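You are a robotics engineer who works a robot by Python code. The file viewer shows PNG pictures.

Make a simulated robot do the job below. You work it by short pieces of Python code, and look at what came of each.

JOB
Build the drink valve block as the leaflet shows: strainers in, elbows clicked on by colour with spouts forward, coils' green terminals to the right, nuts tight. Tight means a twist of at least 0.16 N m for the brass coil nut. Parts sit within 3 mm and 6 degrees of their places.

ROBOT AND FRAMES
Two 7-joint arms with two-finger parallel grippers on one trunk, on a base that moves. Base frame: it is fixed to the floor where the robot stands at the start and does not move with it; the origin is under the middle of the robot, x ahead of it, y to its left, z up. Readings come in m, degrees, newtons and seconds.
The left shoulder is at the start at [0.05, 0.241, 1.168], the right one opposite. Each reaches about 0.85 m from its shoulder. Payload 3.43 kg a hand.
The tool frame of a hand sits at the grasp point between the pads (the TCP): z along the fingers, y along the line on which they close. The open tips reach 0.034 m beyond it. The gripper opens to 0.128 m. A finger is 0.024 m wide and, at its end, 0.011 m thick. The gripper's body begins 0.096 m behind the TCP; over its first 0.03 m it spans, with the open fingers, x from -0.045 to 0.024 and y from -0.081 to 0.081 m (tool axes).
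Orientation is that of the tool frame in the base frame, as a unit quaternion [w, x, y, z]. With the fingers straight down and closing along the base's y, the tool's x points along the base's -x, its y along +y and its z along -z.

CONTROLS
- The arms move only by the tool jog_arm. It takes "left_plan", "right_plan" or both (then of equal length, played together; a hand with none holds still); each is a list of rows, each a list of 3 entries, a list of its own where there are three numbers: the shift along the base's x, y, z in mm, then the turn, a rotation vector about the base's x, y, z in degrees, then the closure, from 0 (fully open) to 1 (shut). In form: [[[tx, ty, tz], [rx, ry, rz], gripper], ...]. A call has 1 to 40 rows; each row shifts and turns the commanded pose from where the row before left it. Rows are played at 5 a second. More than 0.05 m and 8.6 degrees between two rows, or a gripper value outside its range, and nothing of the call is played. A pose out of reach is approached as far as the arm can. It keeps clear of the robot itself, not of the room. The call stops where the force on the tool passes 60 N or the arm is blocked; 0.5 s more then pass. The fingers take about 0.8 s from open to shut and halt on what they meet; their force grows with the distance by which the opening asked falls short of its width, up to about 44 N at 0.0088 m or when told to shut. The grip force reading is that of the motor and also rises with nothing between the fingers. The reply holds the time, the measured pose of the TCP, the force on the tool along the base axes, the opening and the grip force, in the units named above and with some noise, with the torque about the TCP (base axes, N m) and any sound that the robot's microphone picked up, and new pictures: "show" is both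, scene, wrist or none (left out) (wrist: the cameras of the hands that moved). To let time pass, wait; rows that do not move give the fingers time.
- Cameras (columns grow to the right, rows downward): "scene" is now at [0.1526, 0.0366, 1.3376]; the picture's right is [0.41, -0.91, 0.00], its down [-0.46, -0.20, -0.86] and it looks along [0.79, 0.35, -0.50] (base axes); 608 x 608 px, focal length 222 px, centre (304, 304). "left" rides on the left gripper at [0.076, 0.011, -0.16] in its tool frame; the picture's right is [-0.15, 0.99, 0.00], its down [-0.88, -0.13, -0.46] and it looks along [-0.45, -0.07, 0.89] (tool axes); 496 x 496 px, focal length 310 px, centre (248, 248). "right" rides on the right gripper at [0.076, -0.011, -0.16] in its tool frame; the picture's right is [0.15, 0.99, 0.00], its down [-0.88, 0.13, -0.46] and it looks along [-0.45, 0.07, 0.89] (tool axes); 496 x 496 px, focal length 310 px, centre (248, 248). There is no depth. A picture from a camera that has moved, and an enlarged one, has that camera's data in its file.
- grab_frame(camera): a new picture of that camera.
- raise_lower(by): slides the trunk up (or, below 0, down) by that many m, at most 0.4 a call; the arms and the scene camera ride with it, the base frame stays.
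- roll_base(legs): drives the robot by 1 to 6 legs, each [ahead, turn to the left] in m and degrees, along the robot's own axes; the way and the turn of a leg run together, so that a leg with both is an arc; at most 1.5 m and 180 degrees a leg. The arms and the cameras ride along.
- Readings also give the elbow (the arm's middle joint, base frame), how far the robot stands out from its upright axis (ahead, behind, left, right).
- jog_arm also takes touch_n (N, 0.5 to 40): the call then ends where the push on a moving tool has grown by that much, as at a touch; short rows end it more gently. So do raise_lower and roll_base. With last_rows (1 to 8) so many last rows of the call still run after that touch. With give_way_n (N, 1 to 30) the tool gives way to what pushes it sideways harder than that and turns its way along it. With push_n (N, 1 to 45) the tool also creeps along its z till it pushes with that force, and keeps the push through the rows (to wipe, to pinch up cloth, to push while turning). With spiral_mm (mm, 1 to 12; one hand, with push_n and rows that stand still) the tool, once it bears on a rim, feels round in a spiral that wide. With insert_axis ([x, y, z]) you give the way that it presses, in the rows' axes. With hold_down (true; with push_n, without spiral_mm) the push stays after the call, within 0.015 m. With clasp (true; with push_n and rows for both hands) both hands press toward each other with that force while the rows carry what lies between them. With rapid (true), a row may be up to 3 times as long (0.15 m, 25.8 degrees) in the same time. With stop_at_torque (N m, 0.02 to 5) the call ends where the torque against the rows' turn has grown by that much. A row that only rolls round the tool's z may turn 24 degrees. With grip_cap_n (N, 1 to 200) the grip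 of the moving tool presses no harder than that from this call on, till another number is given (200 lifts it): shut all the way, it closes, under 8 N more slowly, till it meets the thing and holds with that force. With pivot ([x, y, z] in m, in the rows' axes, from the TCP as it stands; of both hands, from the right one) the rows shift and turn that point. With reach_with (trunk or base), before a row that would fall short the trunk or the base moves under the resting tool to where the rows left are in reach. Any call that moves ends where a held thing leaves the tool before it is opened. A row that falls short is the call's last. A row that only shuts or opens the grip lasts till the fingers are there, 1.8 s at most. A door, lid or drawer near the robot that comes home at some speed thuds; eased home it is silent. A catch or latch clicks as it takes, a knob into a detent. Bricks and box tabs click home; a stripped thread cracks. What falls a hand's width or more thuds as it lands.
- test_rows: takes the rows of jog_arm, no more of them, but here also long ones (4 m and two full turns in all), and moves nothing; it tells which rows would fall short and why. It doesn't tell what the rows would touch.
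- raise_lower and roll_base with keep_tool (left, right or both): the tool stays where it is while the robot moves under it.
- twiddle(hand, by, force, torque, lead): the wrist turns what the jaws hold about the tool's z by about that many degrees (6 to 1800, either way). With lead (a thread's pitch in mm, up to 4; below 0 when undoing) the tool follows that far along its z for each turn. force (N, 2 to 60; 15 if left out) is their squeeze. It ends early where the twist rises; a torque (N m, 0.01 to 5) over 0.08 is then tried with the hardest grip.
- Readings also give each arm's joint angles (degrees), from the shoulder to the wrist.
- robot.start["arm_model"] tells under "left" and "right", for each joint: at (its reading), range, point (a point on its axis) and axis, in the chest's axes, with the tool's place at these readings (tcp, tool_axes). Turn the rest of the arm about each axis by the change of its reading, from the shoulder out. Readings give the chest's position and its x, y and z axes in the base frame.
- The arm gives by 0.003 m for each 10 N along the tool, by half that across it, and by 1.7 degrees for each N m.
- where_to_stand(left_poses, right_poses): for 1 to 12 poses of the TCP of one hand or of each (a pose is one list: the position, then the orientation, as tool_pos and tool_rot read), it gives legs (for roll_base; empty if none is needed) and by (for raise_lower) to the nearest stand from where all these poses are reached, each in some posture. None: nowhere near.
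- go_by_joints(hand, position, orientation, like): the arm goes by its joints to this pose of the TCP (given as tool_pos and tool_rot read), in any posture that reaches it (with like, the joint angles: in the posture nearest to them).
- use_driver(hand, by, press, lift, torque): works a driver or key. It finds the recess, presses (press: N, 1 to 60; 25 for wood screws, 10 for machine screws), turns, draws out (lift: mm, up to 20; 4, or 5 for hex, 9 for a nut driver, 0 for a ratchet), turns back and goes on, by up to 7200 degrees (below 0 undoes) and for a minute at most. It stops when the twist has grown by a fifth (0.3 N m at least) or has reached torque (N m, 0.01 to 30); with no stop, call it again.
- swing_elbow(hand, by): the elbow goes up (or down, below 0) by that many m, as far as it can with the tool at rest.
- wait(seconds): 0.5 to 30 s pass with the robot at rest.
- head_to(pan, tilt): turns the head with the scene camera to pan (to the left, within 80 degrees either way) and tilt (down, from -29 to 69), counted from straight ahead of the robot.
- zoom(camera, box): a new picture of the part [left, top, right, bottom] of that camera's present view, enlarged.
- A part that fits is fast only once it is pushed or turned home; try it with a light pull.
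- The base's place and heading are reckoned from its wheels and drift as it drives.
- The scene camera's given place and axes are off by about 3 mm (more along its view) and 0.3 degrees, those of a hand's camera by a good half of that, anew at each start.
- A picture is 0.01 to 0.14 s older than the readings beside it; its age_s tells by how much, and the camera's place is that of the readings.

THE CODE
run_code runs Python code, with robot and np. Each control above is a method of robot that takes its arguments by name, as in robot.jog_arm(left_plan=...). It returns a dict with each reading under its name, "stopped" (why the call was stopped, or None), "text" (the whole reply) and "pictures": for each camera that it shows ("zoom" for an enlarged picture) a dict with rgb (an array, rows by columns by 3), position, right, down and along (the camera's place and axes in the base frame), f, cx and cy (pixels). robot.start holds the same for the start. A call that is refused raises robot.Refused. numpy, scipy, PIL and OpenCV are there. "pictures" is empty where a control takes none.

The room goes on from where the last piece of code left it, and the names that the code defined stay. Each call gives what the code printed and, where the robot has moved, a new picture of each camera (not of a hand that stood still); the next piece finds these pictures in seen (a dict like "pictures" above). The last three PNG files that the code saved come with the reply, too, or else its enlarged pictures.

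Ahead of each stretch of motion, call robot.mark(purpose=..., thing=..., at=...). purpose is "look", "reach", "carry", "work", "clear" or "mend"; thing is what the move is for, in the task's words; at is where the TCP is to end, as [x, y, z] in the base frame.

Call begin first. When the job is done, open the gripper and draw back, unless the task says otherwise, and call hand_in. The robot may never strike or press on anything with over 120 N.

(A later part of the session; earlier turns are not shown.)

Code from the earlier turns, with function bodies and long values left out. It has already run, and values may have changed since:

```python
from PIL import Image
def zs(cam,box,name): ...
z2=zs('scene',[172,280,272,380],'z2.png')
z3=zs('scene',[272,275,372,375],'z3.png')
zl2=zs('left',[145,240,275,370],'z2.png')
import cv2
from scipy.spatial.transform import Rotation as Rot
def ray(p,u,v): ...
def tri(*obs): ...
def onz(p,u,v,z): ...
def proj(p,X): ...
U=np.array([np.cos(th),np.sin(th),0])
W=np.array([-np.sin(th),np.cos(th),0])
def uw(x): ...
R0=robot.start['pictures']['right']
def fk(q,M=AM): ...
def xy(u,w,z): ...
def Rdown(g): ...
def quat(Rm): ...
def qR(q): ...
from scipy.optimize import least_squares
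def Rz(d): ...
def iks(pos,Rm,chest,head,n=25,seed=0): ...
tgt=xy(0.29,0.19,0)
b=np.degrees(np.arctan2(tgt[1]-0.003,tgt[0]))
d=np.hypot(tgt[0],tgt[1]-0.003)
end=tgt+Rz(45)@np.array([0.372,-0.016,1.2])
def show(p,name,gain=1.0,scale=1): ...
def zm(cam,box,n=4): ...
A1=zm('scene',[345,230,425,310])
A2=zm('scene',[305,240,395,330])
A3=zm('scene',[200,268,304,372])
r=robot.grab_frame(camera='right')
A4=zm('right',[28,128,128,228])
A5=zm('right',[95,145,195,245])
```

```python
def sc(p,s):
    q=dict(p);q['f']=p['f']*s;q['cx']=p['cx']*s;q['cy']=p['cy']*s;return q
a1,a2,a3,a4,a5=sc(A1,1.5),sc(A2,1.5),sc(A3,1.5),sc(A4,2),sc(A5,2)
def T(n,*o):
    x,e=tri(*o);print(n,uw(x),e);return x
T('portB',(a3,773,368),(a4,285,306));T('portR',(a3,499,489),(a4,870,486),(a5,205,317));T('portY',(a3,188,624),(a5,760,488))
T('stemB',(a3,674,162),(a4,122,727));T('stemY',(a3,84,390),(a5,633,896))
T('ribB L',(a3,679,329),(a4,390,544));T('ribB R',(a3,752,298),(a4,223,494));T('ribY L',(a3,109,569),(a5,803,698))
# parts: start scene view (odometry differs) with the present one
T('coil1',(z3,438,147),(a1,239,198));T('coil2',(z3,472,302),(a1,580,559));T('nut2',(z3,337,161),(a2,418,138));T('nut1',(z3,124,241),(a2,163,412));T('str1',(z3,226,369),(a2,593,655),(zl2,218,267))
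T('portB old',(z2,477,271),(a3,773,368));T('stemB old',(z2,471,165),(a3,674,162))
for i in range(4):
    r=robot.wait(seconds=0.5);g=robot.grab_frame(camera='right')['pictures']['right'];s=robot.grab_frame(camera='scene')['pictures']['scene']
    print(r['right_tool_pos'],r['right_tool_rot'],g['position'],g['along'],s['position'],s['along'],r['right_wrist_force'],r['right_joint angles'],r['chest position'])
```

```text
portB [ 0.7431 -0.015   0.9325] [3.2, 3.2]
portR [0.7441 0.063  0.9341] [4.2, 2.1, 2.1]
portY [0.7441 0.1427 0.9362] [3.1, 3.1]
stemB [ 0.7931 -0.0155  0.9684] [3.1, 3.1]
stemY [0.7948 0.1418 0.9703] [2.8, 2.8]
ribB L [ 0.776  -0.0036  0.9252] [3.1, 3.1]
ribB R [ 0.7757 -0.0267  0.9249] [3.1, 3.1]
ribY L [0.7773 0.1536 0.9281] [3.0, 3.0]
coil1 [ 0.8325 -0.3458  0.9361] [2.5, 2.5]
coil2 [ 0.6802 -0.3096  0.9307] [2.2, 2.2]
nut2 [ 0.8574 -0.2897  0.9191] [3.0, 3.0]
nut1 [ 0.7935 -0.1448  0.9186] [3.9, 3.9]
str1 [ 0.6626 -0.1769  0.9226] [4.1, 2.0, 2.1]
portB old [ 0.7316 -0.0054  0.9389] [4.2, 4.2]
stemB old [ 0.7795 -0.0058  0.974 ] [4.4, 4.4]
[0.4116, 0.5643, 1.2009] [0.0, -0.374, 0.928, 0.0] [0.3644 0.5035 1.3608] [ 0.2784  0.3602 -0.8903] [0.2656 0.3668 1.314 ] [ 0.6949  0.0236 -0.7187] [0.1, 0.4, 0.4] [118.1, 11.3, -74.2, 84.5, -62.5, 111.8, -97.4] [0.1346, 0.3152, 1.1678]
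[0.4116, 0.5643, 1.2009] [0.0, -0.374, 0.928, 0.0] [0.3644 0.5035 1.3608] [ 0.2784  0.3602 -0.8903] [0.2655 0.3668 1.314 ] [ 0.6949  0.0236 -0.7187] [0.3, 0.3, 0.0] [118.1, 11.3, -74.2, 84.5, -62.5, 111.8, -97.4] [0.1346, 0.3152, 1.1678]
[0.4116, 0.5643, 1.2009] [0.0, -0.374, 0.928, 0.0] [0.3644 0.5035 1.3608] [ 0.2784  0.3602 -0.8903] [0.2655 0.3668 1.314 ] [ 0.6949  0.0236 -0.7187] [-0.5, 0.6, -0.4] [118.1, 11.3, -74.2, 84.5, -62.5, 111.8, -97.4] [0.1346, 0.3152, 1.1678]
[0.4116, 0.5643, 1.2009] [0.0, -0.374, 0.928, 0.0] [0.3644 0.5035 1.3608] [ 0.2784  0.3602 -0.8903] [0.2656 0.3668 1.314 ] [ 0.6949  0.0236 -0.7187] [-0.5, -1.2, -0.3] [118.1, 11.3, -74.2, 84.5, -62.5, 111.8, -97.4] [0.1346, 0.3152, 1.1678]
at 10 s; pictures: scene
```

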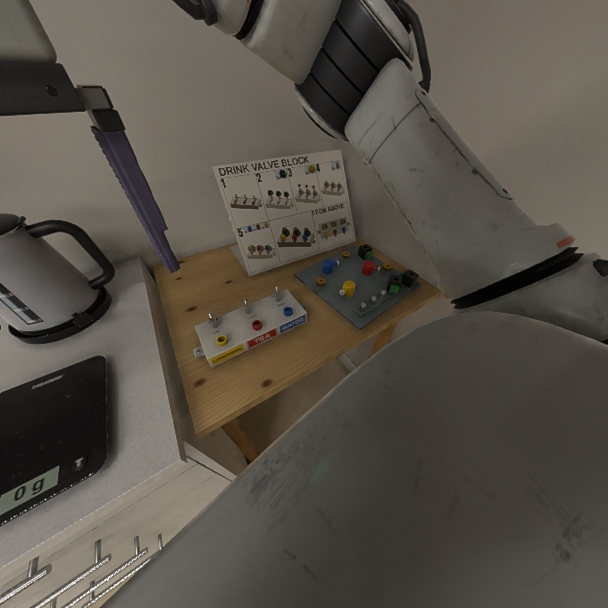

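```python
def bear(d): d=uw(d);return np.degrees(np.arctan2(d[1],d[0]))
for n,c,pts in [('coil1',(239,198),[(165,181),(246,159),(315,212),(233,238)]),('coil2',(580,559),[(512,510),(645,526),(651,610),(510,593)]),('coil3',(758,502),[(667,490),(740,450),(850,514),(774,558)])]:
    X=[onz(a1,u,v,.925) for u,v in pts]
    print(n,uw(onz(a1,*c,.925)),[round(np.linalg.norm(X[i]-X[i-1])*1000,1) for i in range(4)],[round(bear(X[i]-X[i-1]),1) for i in range(4)])
print('table right edge',uw(onz(a1,130,65,.885)),uw(onz(a1,912,565,.885)))
ST={'r':r,'g':0.0}
def cur():
    r=ST['r'];return np.array(r['right_tool_pos']),qR(r['right_tool_rot'])
def gam(Rm): return bear(Rm[:,0])
def clos(op): return float(np.clip(1-op/0.128,0,1))
def rep(r):
    ST['r']=r;p,Rm=cur()
    print('t',r['clock'],'stop:',r['stopped'],'| uw',uw(p),'g',round(gam(Rm),1),'tilt',np.degrees(uw(Rm[:,2])[:2]).round(2),'F',uw(np.array(r['right_wrist_force'])).round(1),'T',uw(np.array(r['right_torque'])).round(2),'open',r['right_opening'],'gf',r['right_grip_force'])
    print('   q',r['right_joint angles'],'elbow',uw(np.array(r['right_elbow'])),'chest',r['chest position'])
    std=('clock','left_','right_tool','right_wrist_force','right_torque','right_opening','right_grip_force','right_joint','right_elbow','trunk travel','robot x','stands out','chest ','head pan')
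    for l in r['text'].split('\n'):
        if not l.startswith(std): print('   >>',l)
from scipy.interpolate import BSpline
def path(wps,g_end,dg,op=None,v=0.2,rot=(0,1),gr=(0,1),nmin=3,Rend=None):
    """wps: control points (u,w,z) of a smooth curve, the last is the end; dg: signed rough yaw change"""
    p0,R0=cur();C=np.array([p0]+[xy(*w) for w in wps]);k=min(2,len(C)-1)
    kn=np.r_[[0]*k,np.linspace(0,1,len(C)-k+1),[1]*k];D=BSpline(kn,C,k)(np.linspace(0,1,400))
    s=np.r_[0,np.cumsum(np.linalg.norm(np.diff(D,axis=0),axis=1))]+np.linspace(0,1e-9,400);Lg=s[-1];s/=Lg
    g0=gam(R0);d=(g_end-g0-dg+180)%360-180+dg
    Re=Rdown(g_end) if Rend is None else Rend
    tl=Rot.from_matrix(Re@(Rz(d)@R0).T).as_rotvec()
    fr=np.clip((s-rot[0])/(rot[1]-rot[0]),0,1)
    from scipy.ndimage import gaussian_filter1d
    if rot!=(0,1):
        fr=gaussian_filter1d(fr,8,mode='nearest');fr=(fr-fr[0])/(fr[-1]-fr[0])
    dt=np.maximum(np.diff(s)*Lg/(v*0.2),np.abs(np.diff(fr)*d)/8.0);tt=np.r_[0,np.cumsum(dt)]
    n=max(nmin,int(np.ceil(tt[-1]+2)))
    wv=np.minimum(1,np.minimum(np.arange(n)+1,n-np.arange(n))/3.);tau=np.r_[0,np.cumsum(wv)]/wv.sum()*tt[-1]
    si=np.interp(tau,tt,s);fi=np.interp(tau,tt,fr)
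    Pp=np.column_stack([np.interp(si,s,D[:,j]) for j in range(3)])
    Rs=[Rot.from_rotvec(tl*f).as_matrix()@Rz(d*f)@R0 for f in fi]
    c0=ST['g'];c1=c0 if op is None else clos(op)
    return [[((Pp[i+1]-Pp[i])*1000).tolist(),np.degrees(Rot.from_matrix(Rs[i+1]@Rs[i].T).as_rotvec()).tolist(),float(c0+(c1-c0)*np.clip((si[i+1]-gr[0])/(gr[1]-gr[0]),0,1))] for i in range(n)]
def jog(rows,**k):
    r=robot.jog_arm(right_plan=rows,**k);ST['g']=rows[-1][2];rep(r);return r
def mark(purpose,thing,at): robot.mark(purpose=purpose,thing=thing,at=[round(float(v),4) for v in xy(*at)])
rep(r)
rows=path([(0.72,-0.1,1.11),(0.68,-0.385,1.03)],95,-94,op=0.064)
print(len(rows),robot.test_rows(right_plan=rows)['text'])
```

```text
coil1 [ 0.8477 -0.3642  0.925 ] [np.float64(32.6), np.float64(28.1), np.float64(31.4), np.float64(28.9)] [np.float64(-8.0), np.float64(-98.1), np.float64(173.3), np.float64(84.3)]
coil2 [ 0.686  -0.3195  0.925 ] [np.float64(32.5), np.float64(31.3), np.float64(32.3), np.float64(32.0)] [np.float64(-48.9), np.float64(-134.5), np.float64(132.4), np.float64(45.9)]
coil3 [ 0.677  -0.3734  0.925 ] [np.float64(31.5), np.float64(28.5), np.float64(31.6), np.float64(29.6)] [np.float64(0.6), np.float64(-88.4), np.float64(-177.4), np.float64(91.6)]
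table right edge [ 0.9712 -0.4445  0.885 ] [ 0.6631 -0.439   0.885 ]
t 10.3 stop: None | uw [0.6608 0.2262 1.2009] g -171.1 tilt [0. 0.] F [-1.1 -0.7 -0.3] T [ 0.02 -0.03 -0.01] open 0.1282 gf 0.1
   q [118.1, 11.3, -74.2, 84.5, -62.5, 111.8, -97.4] elbow [ 0.6513 -0.0474  1.3192] chest [0.1346, 0.3152, 1.1678]
   >> right_mean force: [-0.05, 0.03, 0.48]
18 every row is in reach
at 10 s; pictures: scene
```

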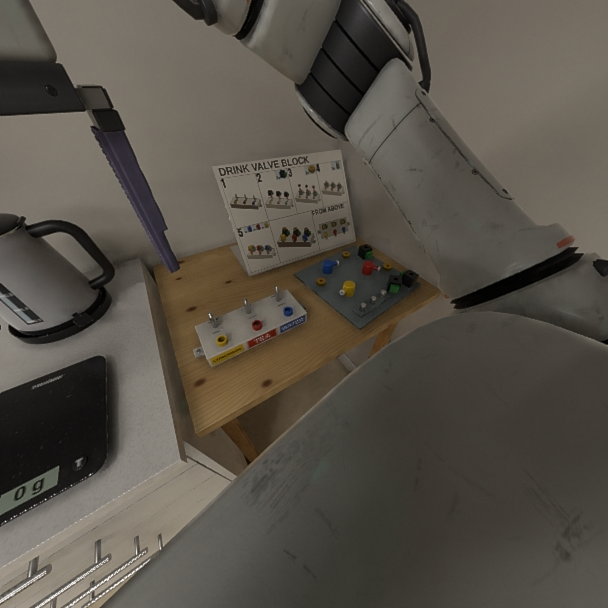

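```python
mark('reach','first coil',(0.682,-0.375,0.934))
r=jog(path([(0.705,0.05,1.12)],145,-44))
B0=zm('right',[0,0,496,496]);show(B0,'z1.png',1.2,2)
```

```text
t 12.4 stop: None | uw [0.7047 0.0505 1.1209] g 145.0 tilt [-0.25  0.04] F [ 0.5  0.5 -0.4] T [0.03 0.01 0.01] open 0.1282 gf 0.1
   q [123.8, 45.7, -95.9, 108.1, -61.6, 100.0, -72.4] elbow [ 0.601  -0.2237  1.2952] chest [0.1346, 0.3152, 1.1676]
   >> right joints allow a turn about the tool's z of: [260.0, -100.0]
at 12 s; pictures: scene, right, z1.png
```

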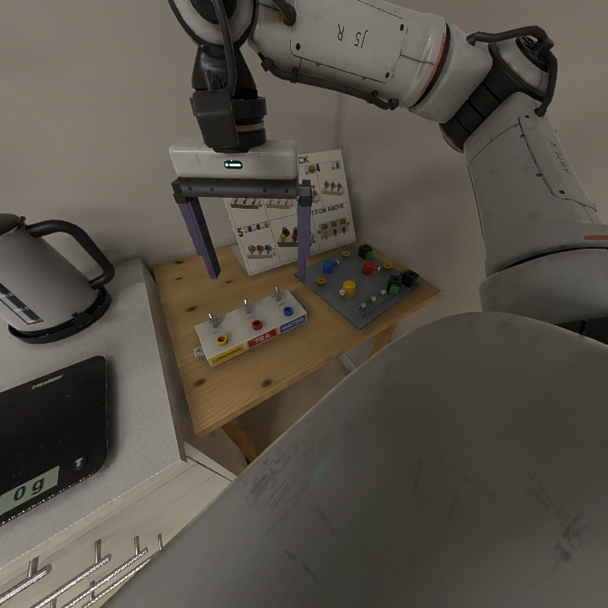

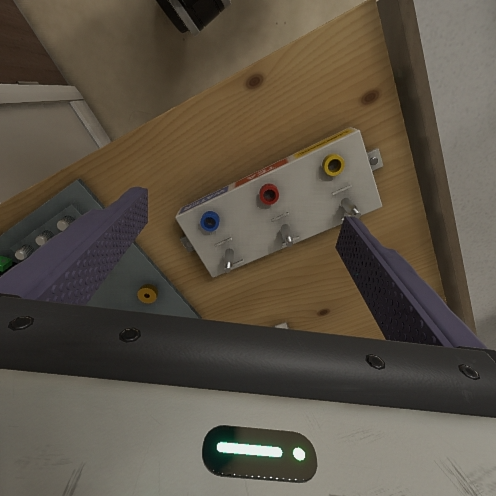

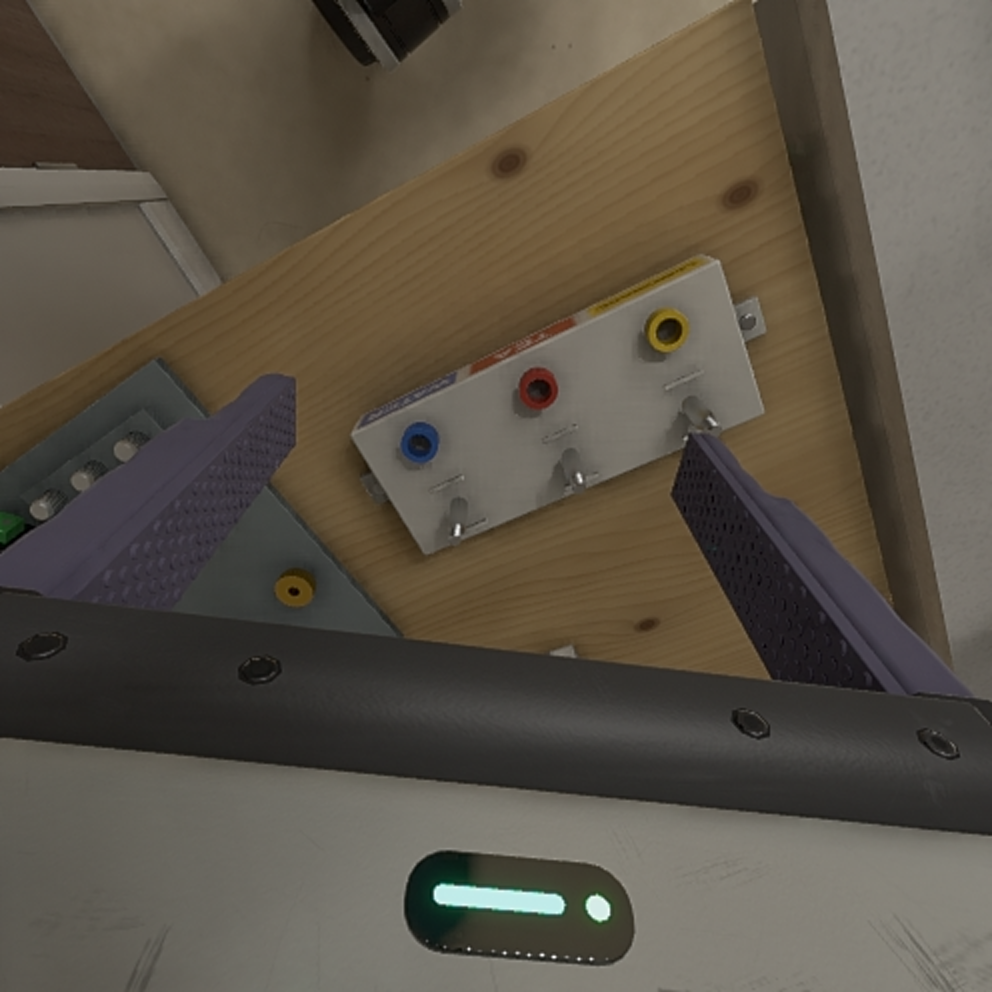

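```python
def look(cam,X,half=42,n=4):
    p=robot.grab_frame(camera=cam)['pictures'][cam];c=proj(p,xy(*X));N=p['rgb'].shape[0]
    c=np.clip(np.round(c),half,N-half)
    return zm(cam,[c[0]-half,c[1]-half,c[0]+half,c[1]+half],n)
def mont(ps,name,gain=1.3,scale=1):
    ims=[np.clip(255*(p['rgb']/255.)**(1/gain),0,255).astype(np.uint8) for p in ps]
    a=np.hstack(ims)
    if scale!=1:a=cv2.resize(a,None,fx=scale,fy=scale,interpolation=cv2.INTER_CUBIC)
    Image.fromarray(a).save(name)
r=robot.wait(seconds=0.5);rep(r)
Bb=look('right',(0.768,-0.015,0.945));Br=look('right',(0.768,0.063,0.945));By=look('right',(0.768,0.142,0.945))
Bn=zm('right',[105,254,189,338]);Bs=zm('right',[0,175,100,275])
Bf1=zm('right',[100,165,184,249]);Bf2=zm('right',[305,190,389,274])
Sf1=zm('scene',[195,225,315,345]);Bpose=cur()
mont([Bb,Br,By],'z1.png');mont([Bs,Bf1,Bf2],'z2.png');show(Sf1,'z3.png',1.3,1.5)
print(B0['position'],Bb['position'])
```

```text
t 12.9 stop: None | uw [0.7046 0.0506 1.1212] g 145.0 tilt [-0.16 -0.03] F [ 0.3 -0.6 -1.1] T [-0.01  0.04 -0.05] open 0.1282 gf 0.1
   q [123.9, 45.7, -95.9, 108.1, -61.6, 100.0, -72.4] elbow [ 0.601  -0.2237  1.2952] chest [0.1346, 0.3152, 1.1676]
   >> right_mean force: [0.05, 0.17, 0.11]
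[0.4725 0.4342 1.2789] [0.4722 0.4342 1.2792]
at 13 s; pictures: scene, z1.png, z2.png, z3.png
```

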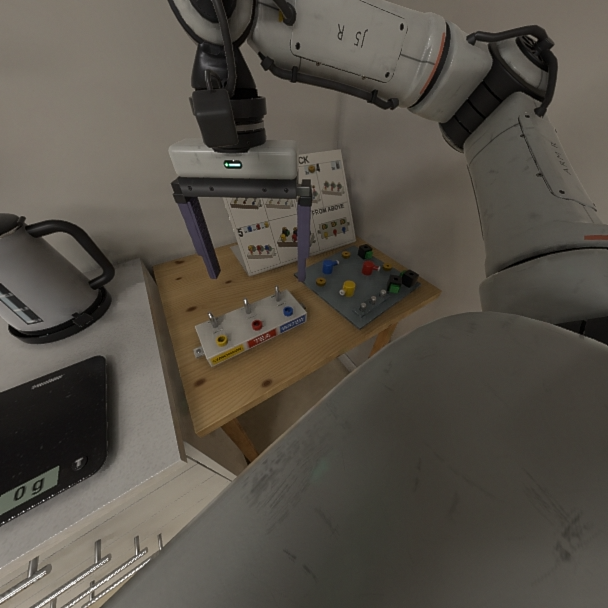

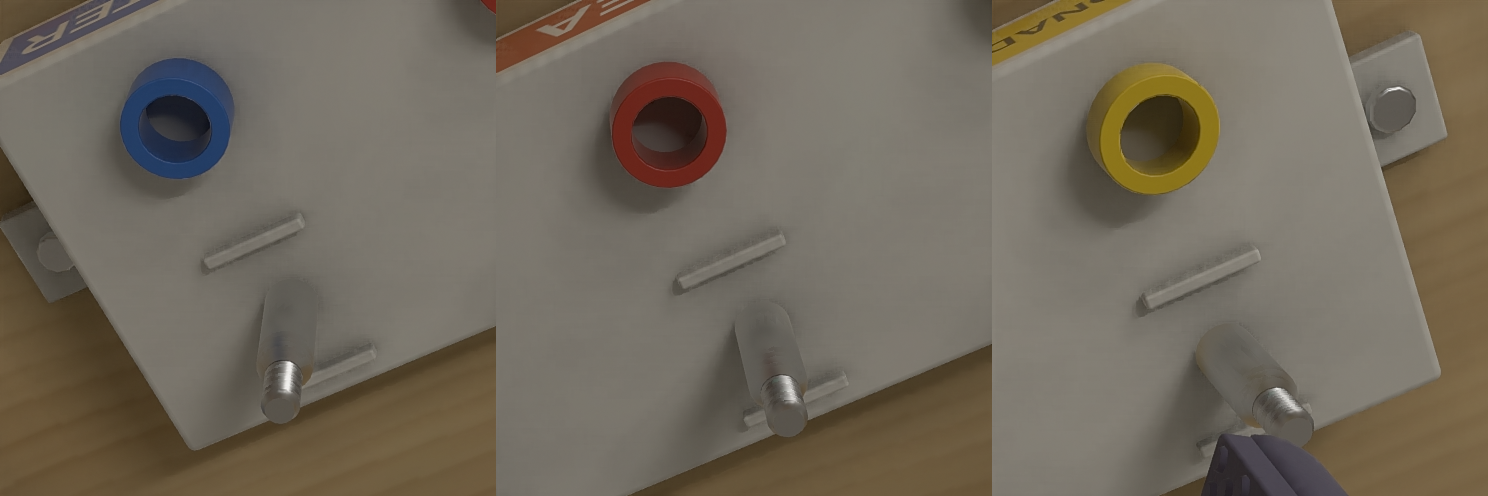

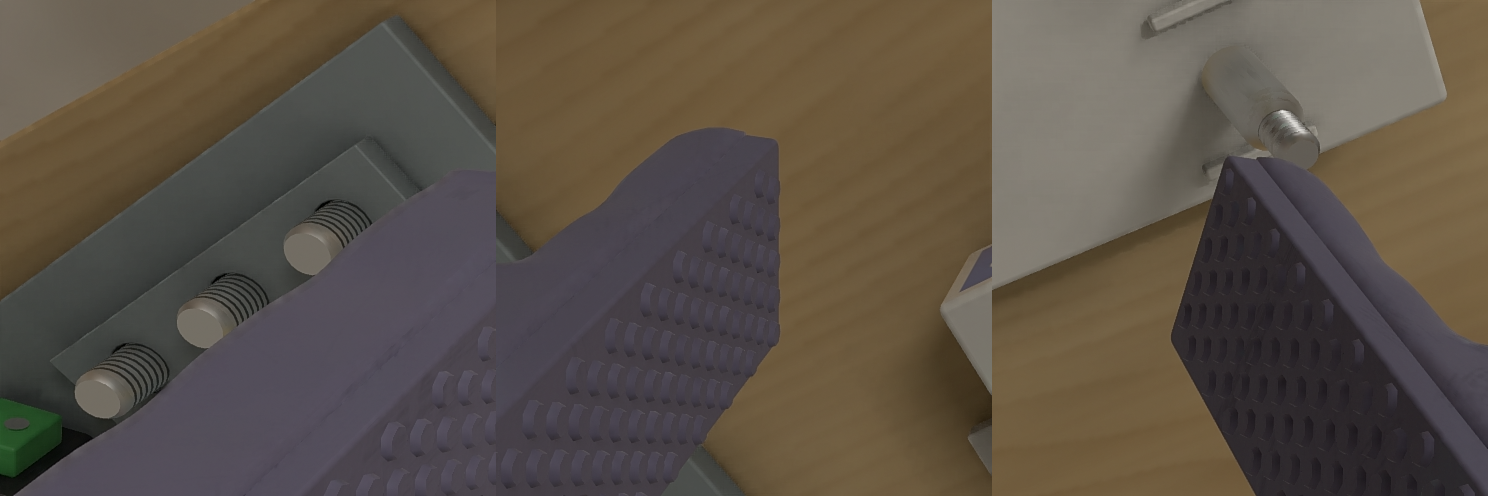

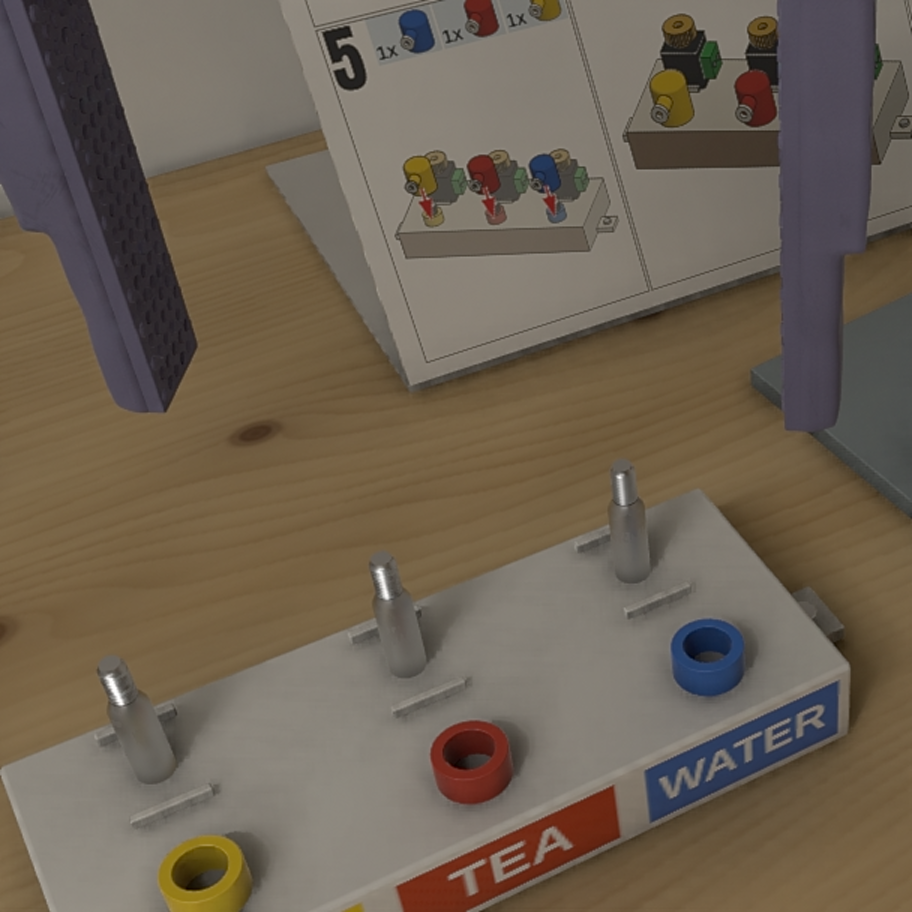

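```python
def still(n=2): return [[[0,0,0],[0,0,0],ST['g']] for i in range(n)]
def go(wps,g,dg=0,hold=2,kw={},**k):
    rows=path(wps,g,dg,**k);rows+=[[[0,0,0],[0,0,0],rows[-1][2]] for i in range(hold)]
    return jog(rows,**kw)
r=go([(0.715,-0.1,1.08),(0.70,-0.25,1.06)],105,-40,op=0.075)
C0=zm('right',[0,0,496,496]);show(C0,'z1.png',1.3,2)
```

```text
t 15.7 stop: None | uw [ 0.7006 -0.2508  1.0585] g 105.1 tilt [0.09 0.07] F [0.  0.6 0.5] T [-0.02  0.03  0.03] open 0.074 gf 0.1
   q [121.9, 90.1, -97.9, 105.7, -83.1, 112.9, -79.2] elbow [ 0.4473 -0.3535  1.175 ] chest [0.1343, 0.3159, 1.1664]
   >> right_mean force: [0.09, 0.17, -0.26]
   >> right joints allow a turn about the tool's z of: [250.0, -90.0]
at 16 s; pictures: scene, right, z1.png
```

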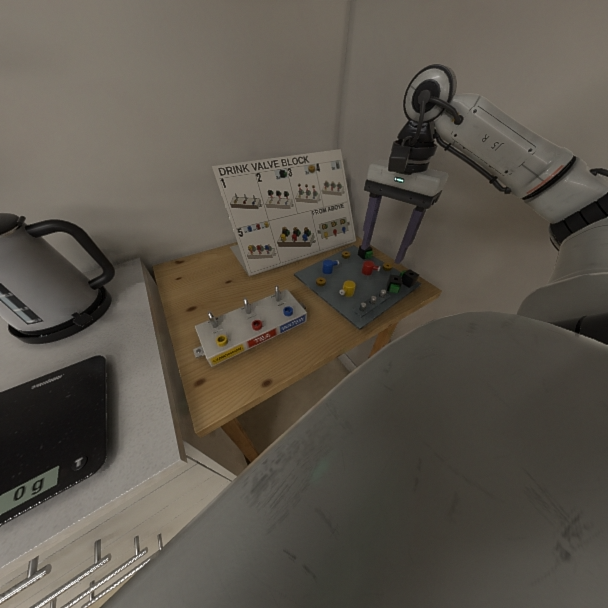

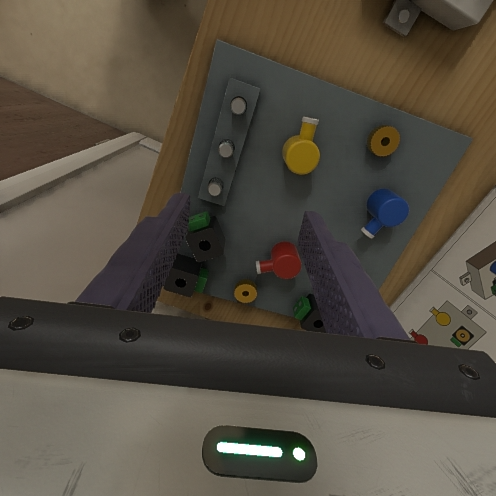

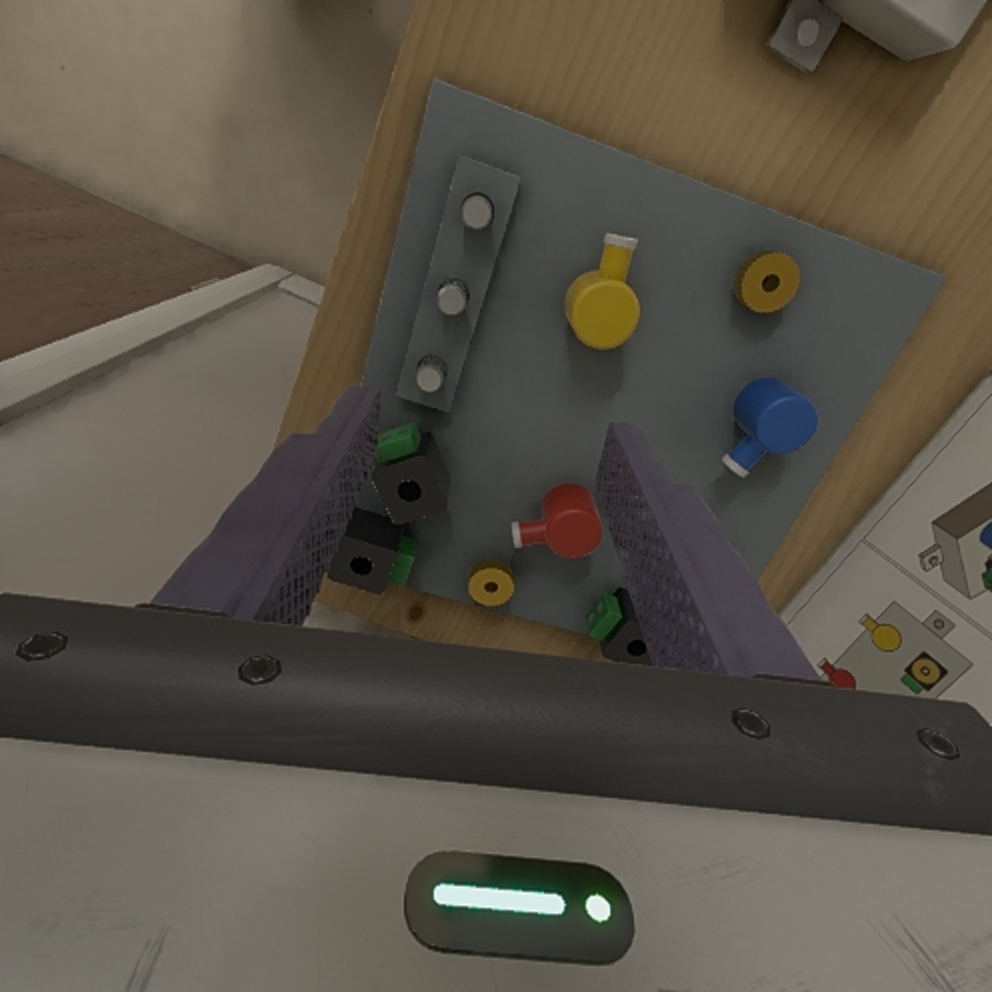

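```python
def zc_(cam,u,v,h=42,n=4): return zm(cam,[u-h,v-h,u+h,v+h],n)
Cs=zc_('right',226,146,60);Cy=zc_('right',303,146);Cn1=zc_('right',385,141);Cb=zc_('right',385,212);Cr=zc_('right',268,274);Cc=zc_('right',198,255,46)
Cf=zc_('right',245,222,70);Cpose=cur()
mont([Cs,Cy,Cn1],'z1.png',1.4);mont([Cb,Cr,Cc],'z2.png',1.6)
Sf2=zc_('scene',385,255,50);show(Sf2,'z3.png',1.5,1.5)
```

```text
at 16 s; pictures: z1.png, z2.png, z3.png
```

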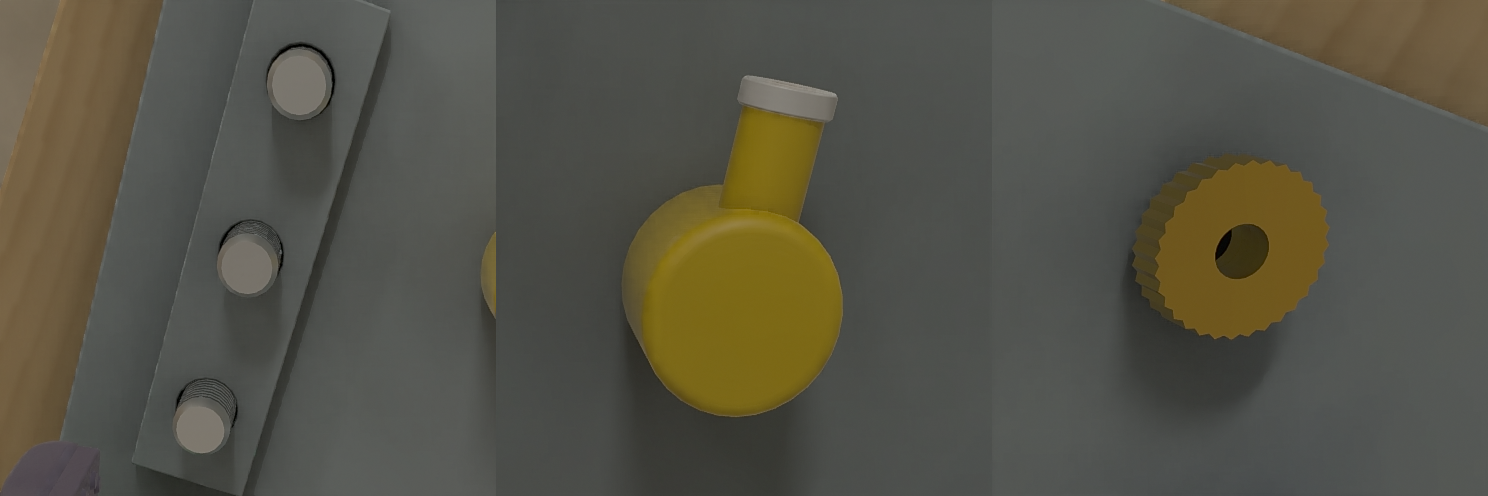

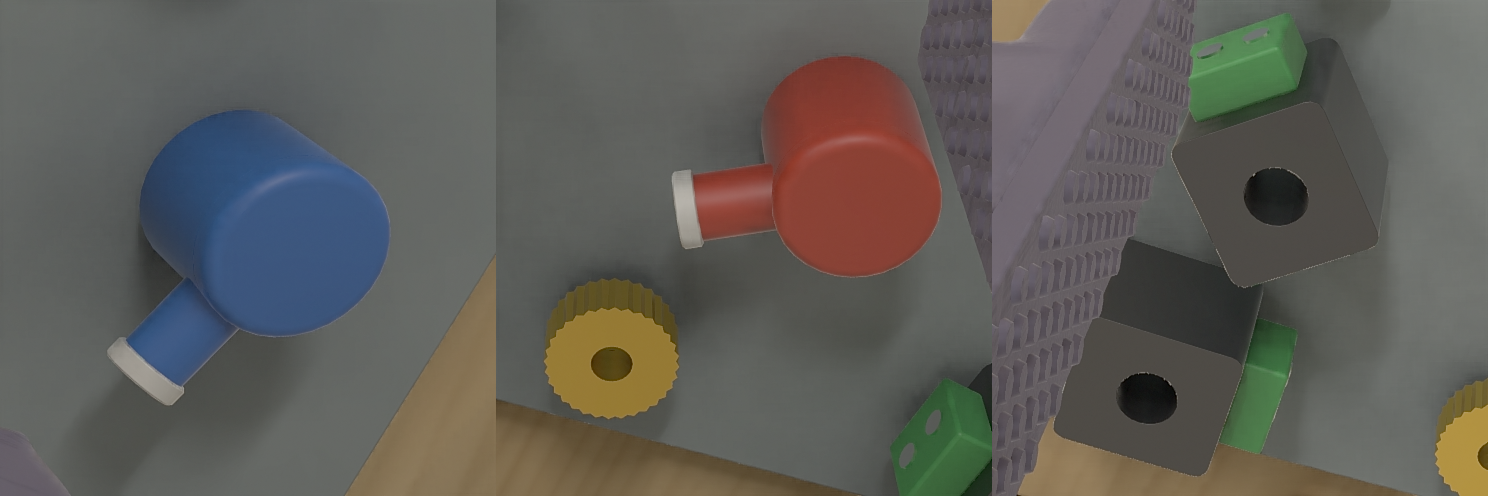

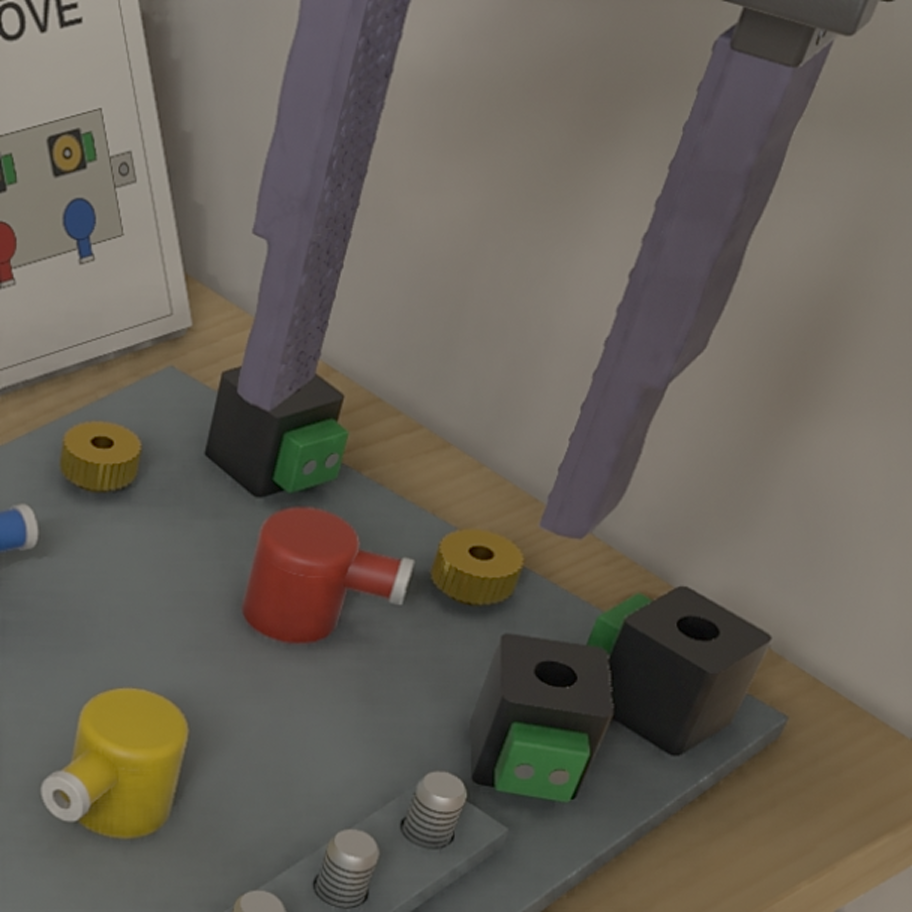

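```python
def camR(p):
    M=np.column_stack([p['right'],p['down'],p['along']]);u_,s_,v_=np.linalg.svd(M);return u_@v_
# camera in tool
ex=[(Bpose,Bb),(Cpose,Cc),((np.array([0.4116,0.5643,1.2009]),qR([0,-0.374,0.928,0])),A4),((np.array(robot.start['right_tool_pos']),qR(robot.start['right_tool_rot'])),R0)]
RC=Rot.from_matrix([t[1].T@camR(p) for t,p in ex]).mean().as_matrix()
TC=np.mean([(camR(p)@RC.T).T@(p['position']-t[0]) for t,p in ex],0);print(TC,RC)
def toolof(p): Rm=camR(p)@RC.T;return p['position']-Rm@TC,Rm
OBS=[]
def ob(view,p,**k):
    for n,(u,v) in k.items(): OBS.append((n,view,{kk:vv for kk,vv in p.items() if kk!='rgb'},u,v))
ob('SA',a3,portB=(773,368),portR=(499,489),portY=(188,624),stemB=(674,161),stemR=(398,269),stemY=(84,390))
ob('SA',a1,coil1=(239,198),coil2=(580,559),coil3=(758,502),nut3=(487,408),str3=(436,700),str2=(327,773),str1=(210,849))
ob('SA',a2,nut2=(418,138),nut1=(163,412))
ob('HA',a4,portB=(285,306),portR=(870,486),stemB=(122,727));ob('HA',a5,portY=(760,488),stemY=(633,896))
ob('HB',Bb,portB=(175,129),stemB=(281,407));ob('HB',Br,portR=(173.5,133.5),stemR=(291,420));ob('HB',By,portY=(168,135),stemY=(304,428))
ob('HB',Bs,str1=(303,256),str2=(196,329),str3=(94,399))
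ob('HC',Cs,str1=(300,83),str2=(246,267),str3=(200,429));ob('HC',Cn1,nut1=(250,251));ob('HC',Cr,nut3=(115.5,364));ob('HC',Cc,coil2=(284,197),coil3=(155,398))
def dark_center(p,u,v,rad):
    g=p['rgb'][:,:,0];yy,xx=np.mgrid[:g.shape[0],:g.shape[1]];m=(xx-u)**2+(yy-v)**2<rad**2
    t=np.percentile(g[m],85)*0.8;m&=g<t;return xx[m].mean()+.5,yy[m].mean()+.5
c=dark_center(Bn,248,248,45);print(c);ob('HB',Bn,nut1=c)
FO=[(Bf1,1,-1,.1282,282,141),(Bf1,-1,-1,.1282,283,343),(Bf2,1,1,.1282,234,156),(Bf2,-1,1,.1282,179,339)]
GR=[['portB','portR','portY'],['stemB','stemR','stemY'],['coil1','coil2','coil3'],['nut1','nut2','nut3'],['str1','str2','str3']]
CAL={'right':np.zeros(6),'scene':np.zeros(6)};PT={}
def cor(p,c=None,j=None):
    c=CAL[p['cam']] if c is None else c
    if j is not None:c=c+j
    M=camR(p);q=dict(p);q['position']=p['position']+M@c[:3]*1e-3
    M=M@Rot.from_rotvec(np.radians(c[3:])).as_matrix();q['right'],q['down'],q['along']=M.T;return q
def BA(usef=True,verbose=True):
    names=sorted({o[0] for o in OBS});views=sorted({o[1] for o in OBS})
    X0=[PT.get(n,onz(*[(o[2],o[3],o[4]) for o in OBS if o[0]==n][0],.93))*1000 for n in names]
    x0=np.r_[np.zeros(12),np.zeros(6*len(views)),[12,0,34],np.ravel(X0)];nv=12+6*len(views)
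    Ms=np.array([camR(o[2]) for o in OBS]);Ps=np.array([o[2]['position'] for o in OBS])*1000
    ci=np.array([0 if o[2]['cam']=='right' else 1 for o in OBS]);vi=np.array([views.index(o[1]) for o in OBS]);ni=np.array([names.index(o[0]) for o in OBS])
    uv=np.array([[(o[3]-o[2]['cx'])/o[2]['f'],(o[4]-o[2]['cy'])/o[2]['f']] for o in OBS])
    def f(x):
        C=x[:12].reshape(2,6);J=x[12:nv].reshape(-1,6);fd=x[nv:nv+3];X=x[nv+3:].reshape(-1,3)
        c=C[ci]+J[vi];d=np.einsum('nji,nj->ni',Ms,X[ni]-Ps)-c[:,:3];d=Rot.from_rotvec(-np.radians(c[:,3:])).apply(d)
        res=[((d[:,:2]/d[:,2:]-uv)/0.0006).ravel(),C[0]/[1.8,1.8,2.5,.18,.18,.18],C[1]/[3,3,5,.3,.3,.3],(J/[.2,.2,.2,.03,.03,.03]).ravel(),(fd-[12,0,34])/[1,1,1]]
        if usef:
            for p,sx,sy,op,u,v in FO:
                t=np.array([sx*fd[0],sy*(op*500+fd[1]),fd[2]]);d=Rot.from_rotvec(-np.radians(C[0,3:])).apply(RC.T@(t-TC*1000)-C[0,:3])
                res.append((d[:2]/d[2]-[(u-p['cx'])/p['f'],(v-p['cy'])/p['f']])/0.0015)
        for g in GR:
            zz=np.array([X[names.index(n)][2] for n in g if n in names]);res.append((zz-zz.mean())/0.1)
        return np.concatenate(res)
    s=least_squares(f,x0);x=s.x;sd=np.sqrt(np.diag(np.linalg.inv(s.jac.T@s.jac)))
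    CAL['right'],CAL['scene']=x[:6],x[6:12]
    for i,n in enumerate(names): PT[n]=x[nv+3+3*i:nv+6+3*i]/1000
    print('chi2',2*s.cost,'dof',len(s.fun)-len(x));print('right',x[:6],sd[:6]);print('scene',x[6:12],sd[6:12]);print('finger',x[nv:nv+3])
    if verbose:
        for i,n in enumerate(names): print(n,uw(PT[n]),sd[nv+3+3*i:nv+6+3*i].round(2))
    e=s.fun[:2*len(OBS)].reshape(-1,2);print([(o[0],o[1],ee.round(1).tolist()) for o,ee in zip(OBS,e) if np.abs(ee).max()>2])
BA(False,False);BA()
```

```text
[ 0.0763 -0.0111 -0.159 ] [[ 0.1467 -0.8807 -0.4504]
 [ 0.9892  0.1302  0.0675]
 [-0.0008 -0.4554  0.8903]]
(np.float64(245.99640287769785), np.float64(253.42805755395685))
chi2 43.42940827649693 dof 44
right [0.3007 0.8592 0.4861 0.1351 0.1983 0.1184] [1.0026 1.2667 1.959  0.1176 0.0948 0.115 ]
scene [ 3.0595  0.5676  0.2839  0.2154  0.2437 -0.3574] [1.3849 1.8974 1.6117 0.1703 0.1387 0.1229]
finger [12.  0. 34.]
[('str1', 'HB', [2.1, -0.7]), ('nut1', 'HB', [-0.9, -2.5])]
chi2 44.99105410201985 dof 52
right [0.2141 0.0612 1.2041 0.1081 0.2083 0.125 ] [0.3442 0.5648 1.6088 0.1089 0.0805 0.0632]
scene [ 3.031   1.1277  0.955   0.2036  0.245  -0.3532] [1.2844 1.7545 1.2736 0.1674 0.1283 0.0987]
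finger [11.6673  0.0916 33.7212]
coil1 [ 0.8527 -0.3771  0.9213] [1.89 0.97 2.05]
coil2 [ 0.6885 -0.3317  0.9213] [0.8  0.71 2.05]
coil3 [ 0.6797 -0.3867  0.9213] [0.87 0.88 2.05]
nut1 [ 0.8117 -0.1662  0.9035] [0.86 0.44 2.03]
nut2 [ 0.879  -0.3184  0.9035] [1.55 0.8  2.04]
nut3 [ 0.7579 -0.3829  0.9035] [0.98 0.78 2.04]
portB [ 0.7456 -0.0198  0.9245] [0.95 0.34 2.3 ]
portR [0.747  0.0601 0.9245] [0.86 0.38 2.3 ]
portY [0.7484 0.1402 0.9245] [0.79 0.54 2.3 ]
stemB [ 0.7965 -0.0201  0.9607] [1.1  0.33 2.27]
stemR [0.7978 0.0592 0.9607] [1.01 0.45 2.28]
stemY [0.7993 0.1394 0.9606] [0.91 0.61 2.28]
str1 [ 0.6694 -0.1937  0.9128] [0.61 0.41 1.96]
str2 [ 0.6729 -0.2337  0.9127] [0.64 0.47 1.96]
str3 [ 0.6767 -0.2732  0.9127] [0.68 0.55 1.96]
[('str1', 'HB', [2.1, -0.6]), ('nut1', 'HB', [-0.8, -2.5])]
at 16 s; pictures: none, as the robot has not moved
```

```python
def ortho(p,c,half=0.03,res=0.0001,corr=True):
    q=cor(p) if corr else p;n=int(round(2*half/res));t=(np.arange(n)+.5)*res-half
    uu,ww=np.meshgrid(c[0]-t,c[1]-t,indexing='ij')
    X=uu[...,None]*U+ww[...,None]*W+np.array([0,0,c[2]])-q['position'];dz=X@q['along']
    mx=(q['cx']+q['f']*(X@q['right'])/dz-.5).astype(np.float32);my=(q['cy']+q['f']*(X@q['down'])/dz-.5).astype(np.float32)
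    return cv2.remap(q['rgb'].astype(np.float32),mx,my,cv2.INTER_CUBIC).clip(0,255)
cc=cor(Cc);s1=cor(a1)
for n,pts in [('coil3',[(106,316),(251,357),(214,479),(59,434)]),('coil2',[(177,148),(325,99),(390,243),(246,291)])]:
    X=[onz(cc,u,v,.9213) for u,v in pts]
    print(n,uw(np.mean(X,0)),[round(np.linalg.norm(X[i]-X[i-1])*1000,1) for i in range(4)],[round(bear(X[i]-X[i-1]),1) for i in range(4)])
T('coil2 term top outer L',(cc,307,88),(s1,515,655));T('coil2 term bottom outer L',(cc,298,13),(s1,504,703));T('coil2 term top inner L',(cc,314,52),(s1,526,621))
T('coil2 bottom corner',(cc,343,38),(s1,477,695))
T('coil2 screwL',(cc,264,35),(s1,541,682));T('coil2 screwR',(cc,217,50),(s1,584,688))
c0=cor(sc(C0,2));s2=cor(a2)
T('mat FL',(c0,436,80),(s2,557,895),(cor(Bs),388,24))
T('holder corner',(cor(Cs),390,11),(s2,481,709))
```

```text
coil3 [ 0.6803 -0.3863  0.9213] [np.float64(31.7), np.float64(30.5), np.float64(32.4), np.float64(33.9)] [np.float64(89.1), np.float64(4.5), np.float64(-84.8), np.float64(-176.8)]
coil2 [ 0.6887 -0.3316  0.9213] [np.float64(33.7), np.float64(30.9), np.float64(33.2), np.float64(31.5)] [np.float64(132.6), np.float64(42.8), np.float64(-46.5), np.float64(-136.2)]
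coil2 term top outer L [ 0.6864 -0.3173  0.8985] [0.8, 0.8]
coil2 term bottom outer L [ 0.6785 -0.3049  0.8946] [0.0, 0.0]
coil2 term top inner L [ 0.6818 -0.3028  0.9197] [2.1, 2.1]
coil2 bottom corner [ 0.6891 -0.3096  0.8869] [0.3, 0.3]
coil2 screwL [ 0.6736 -0.3086  0.9035] [0.1, 0.1]
coil2 screwR [ 0.6661 -0.315   0.9042] [0.1, 0.1]
mat FL [ 0.6315 -0.1526  0.8849] [0.3, 0.9, 0.7]
holder corner [ 0.6822 -0.1728  0.8932] [0.1, 0.1]
at 16 s; pictures: none, as the robot has not moved
```

```python
gp=(0.6847,-0.3864,0.930)
mark('reach','first coil',gp)
wp=[(gp[0],gp[1],1.04),(gp[0],gp[1],0.96),gp]
print(robot.test_rows(right_plan=path(wp,93,-12,op=0.064))['text'])
r=go(wp,93,-12,op=0.064,v=0.12,rot=(0,0.7),gr=(0,0.5))
D0=look('right',(0.68,-0.3867,0.921),64);Ds=zc_('scene',400,272,50)
show(D0,'z1.png',1.6,2);show(Ds,'z2.png',1.5,1.5)
```

```text
every row is in reach
t 18.7 stop: None | uw [ 0.6836 -0.3865  0.9305] g 92.8 tilt [-0.09 -0.31] F [ 0.1  0.4 -0.1] T [-0.02  0.03  0.01] open 0.0631 gf 0.0
   q [120.0, 102.9, -113.1, 91.6, -96.5, 96.4, -94.3] elbow [ 0.386  -0.3576  1.1341] chest [0.1341, 0.3157, 1.1674]
   >> right_mean force: [0.14, 0.0, -0.44]
   >> right joints allow a turn about the tool's z of: [260.0, -70.0]
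at 19 s; pictures: scene, right, z1.png, z2.png
```

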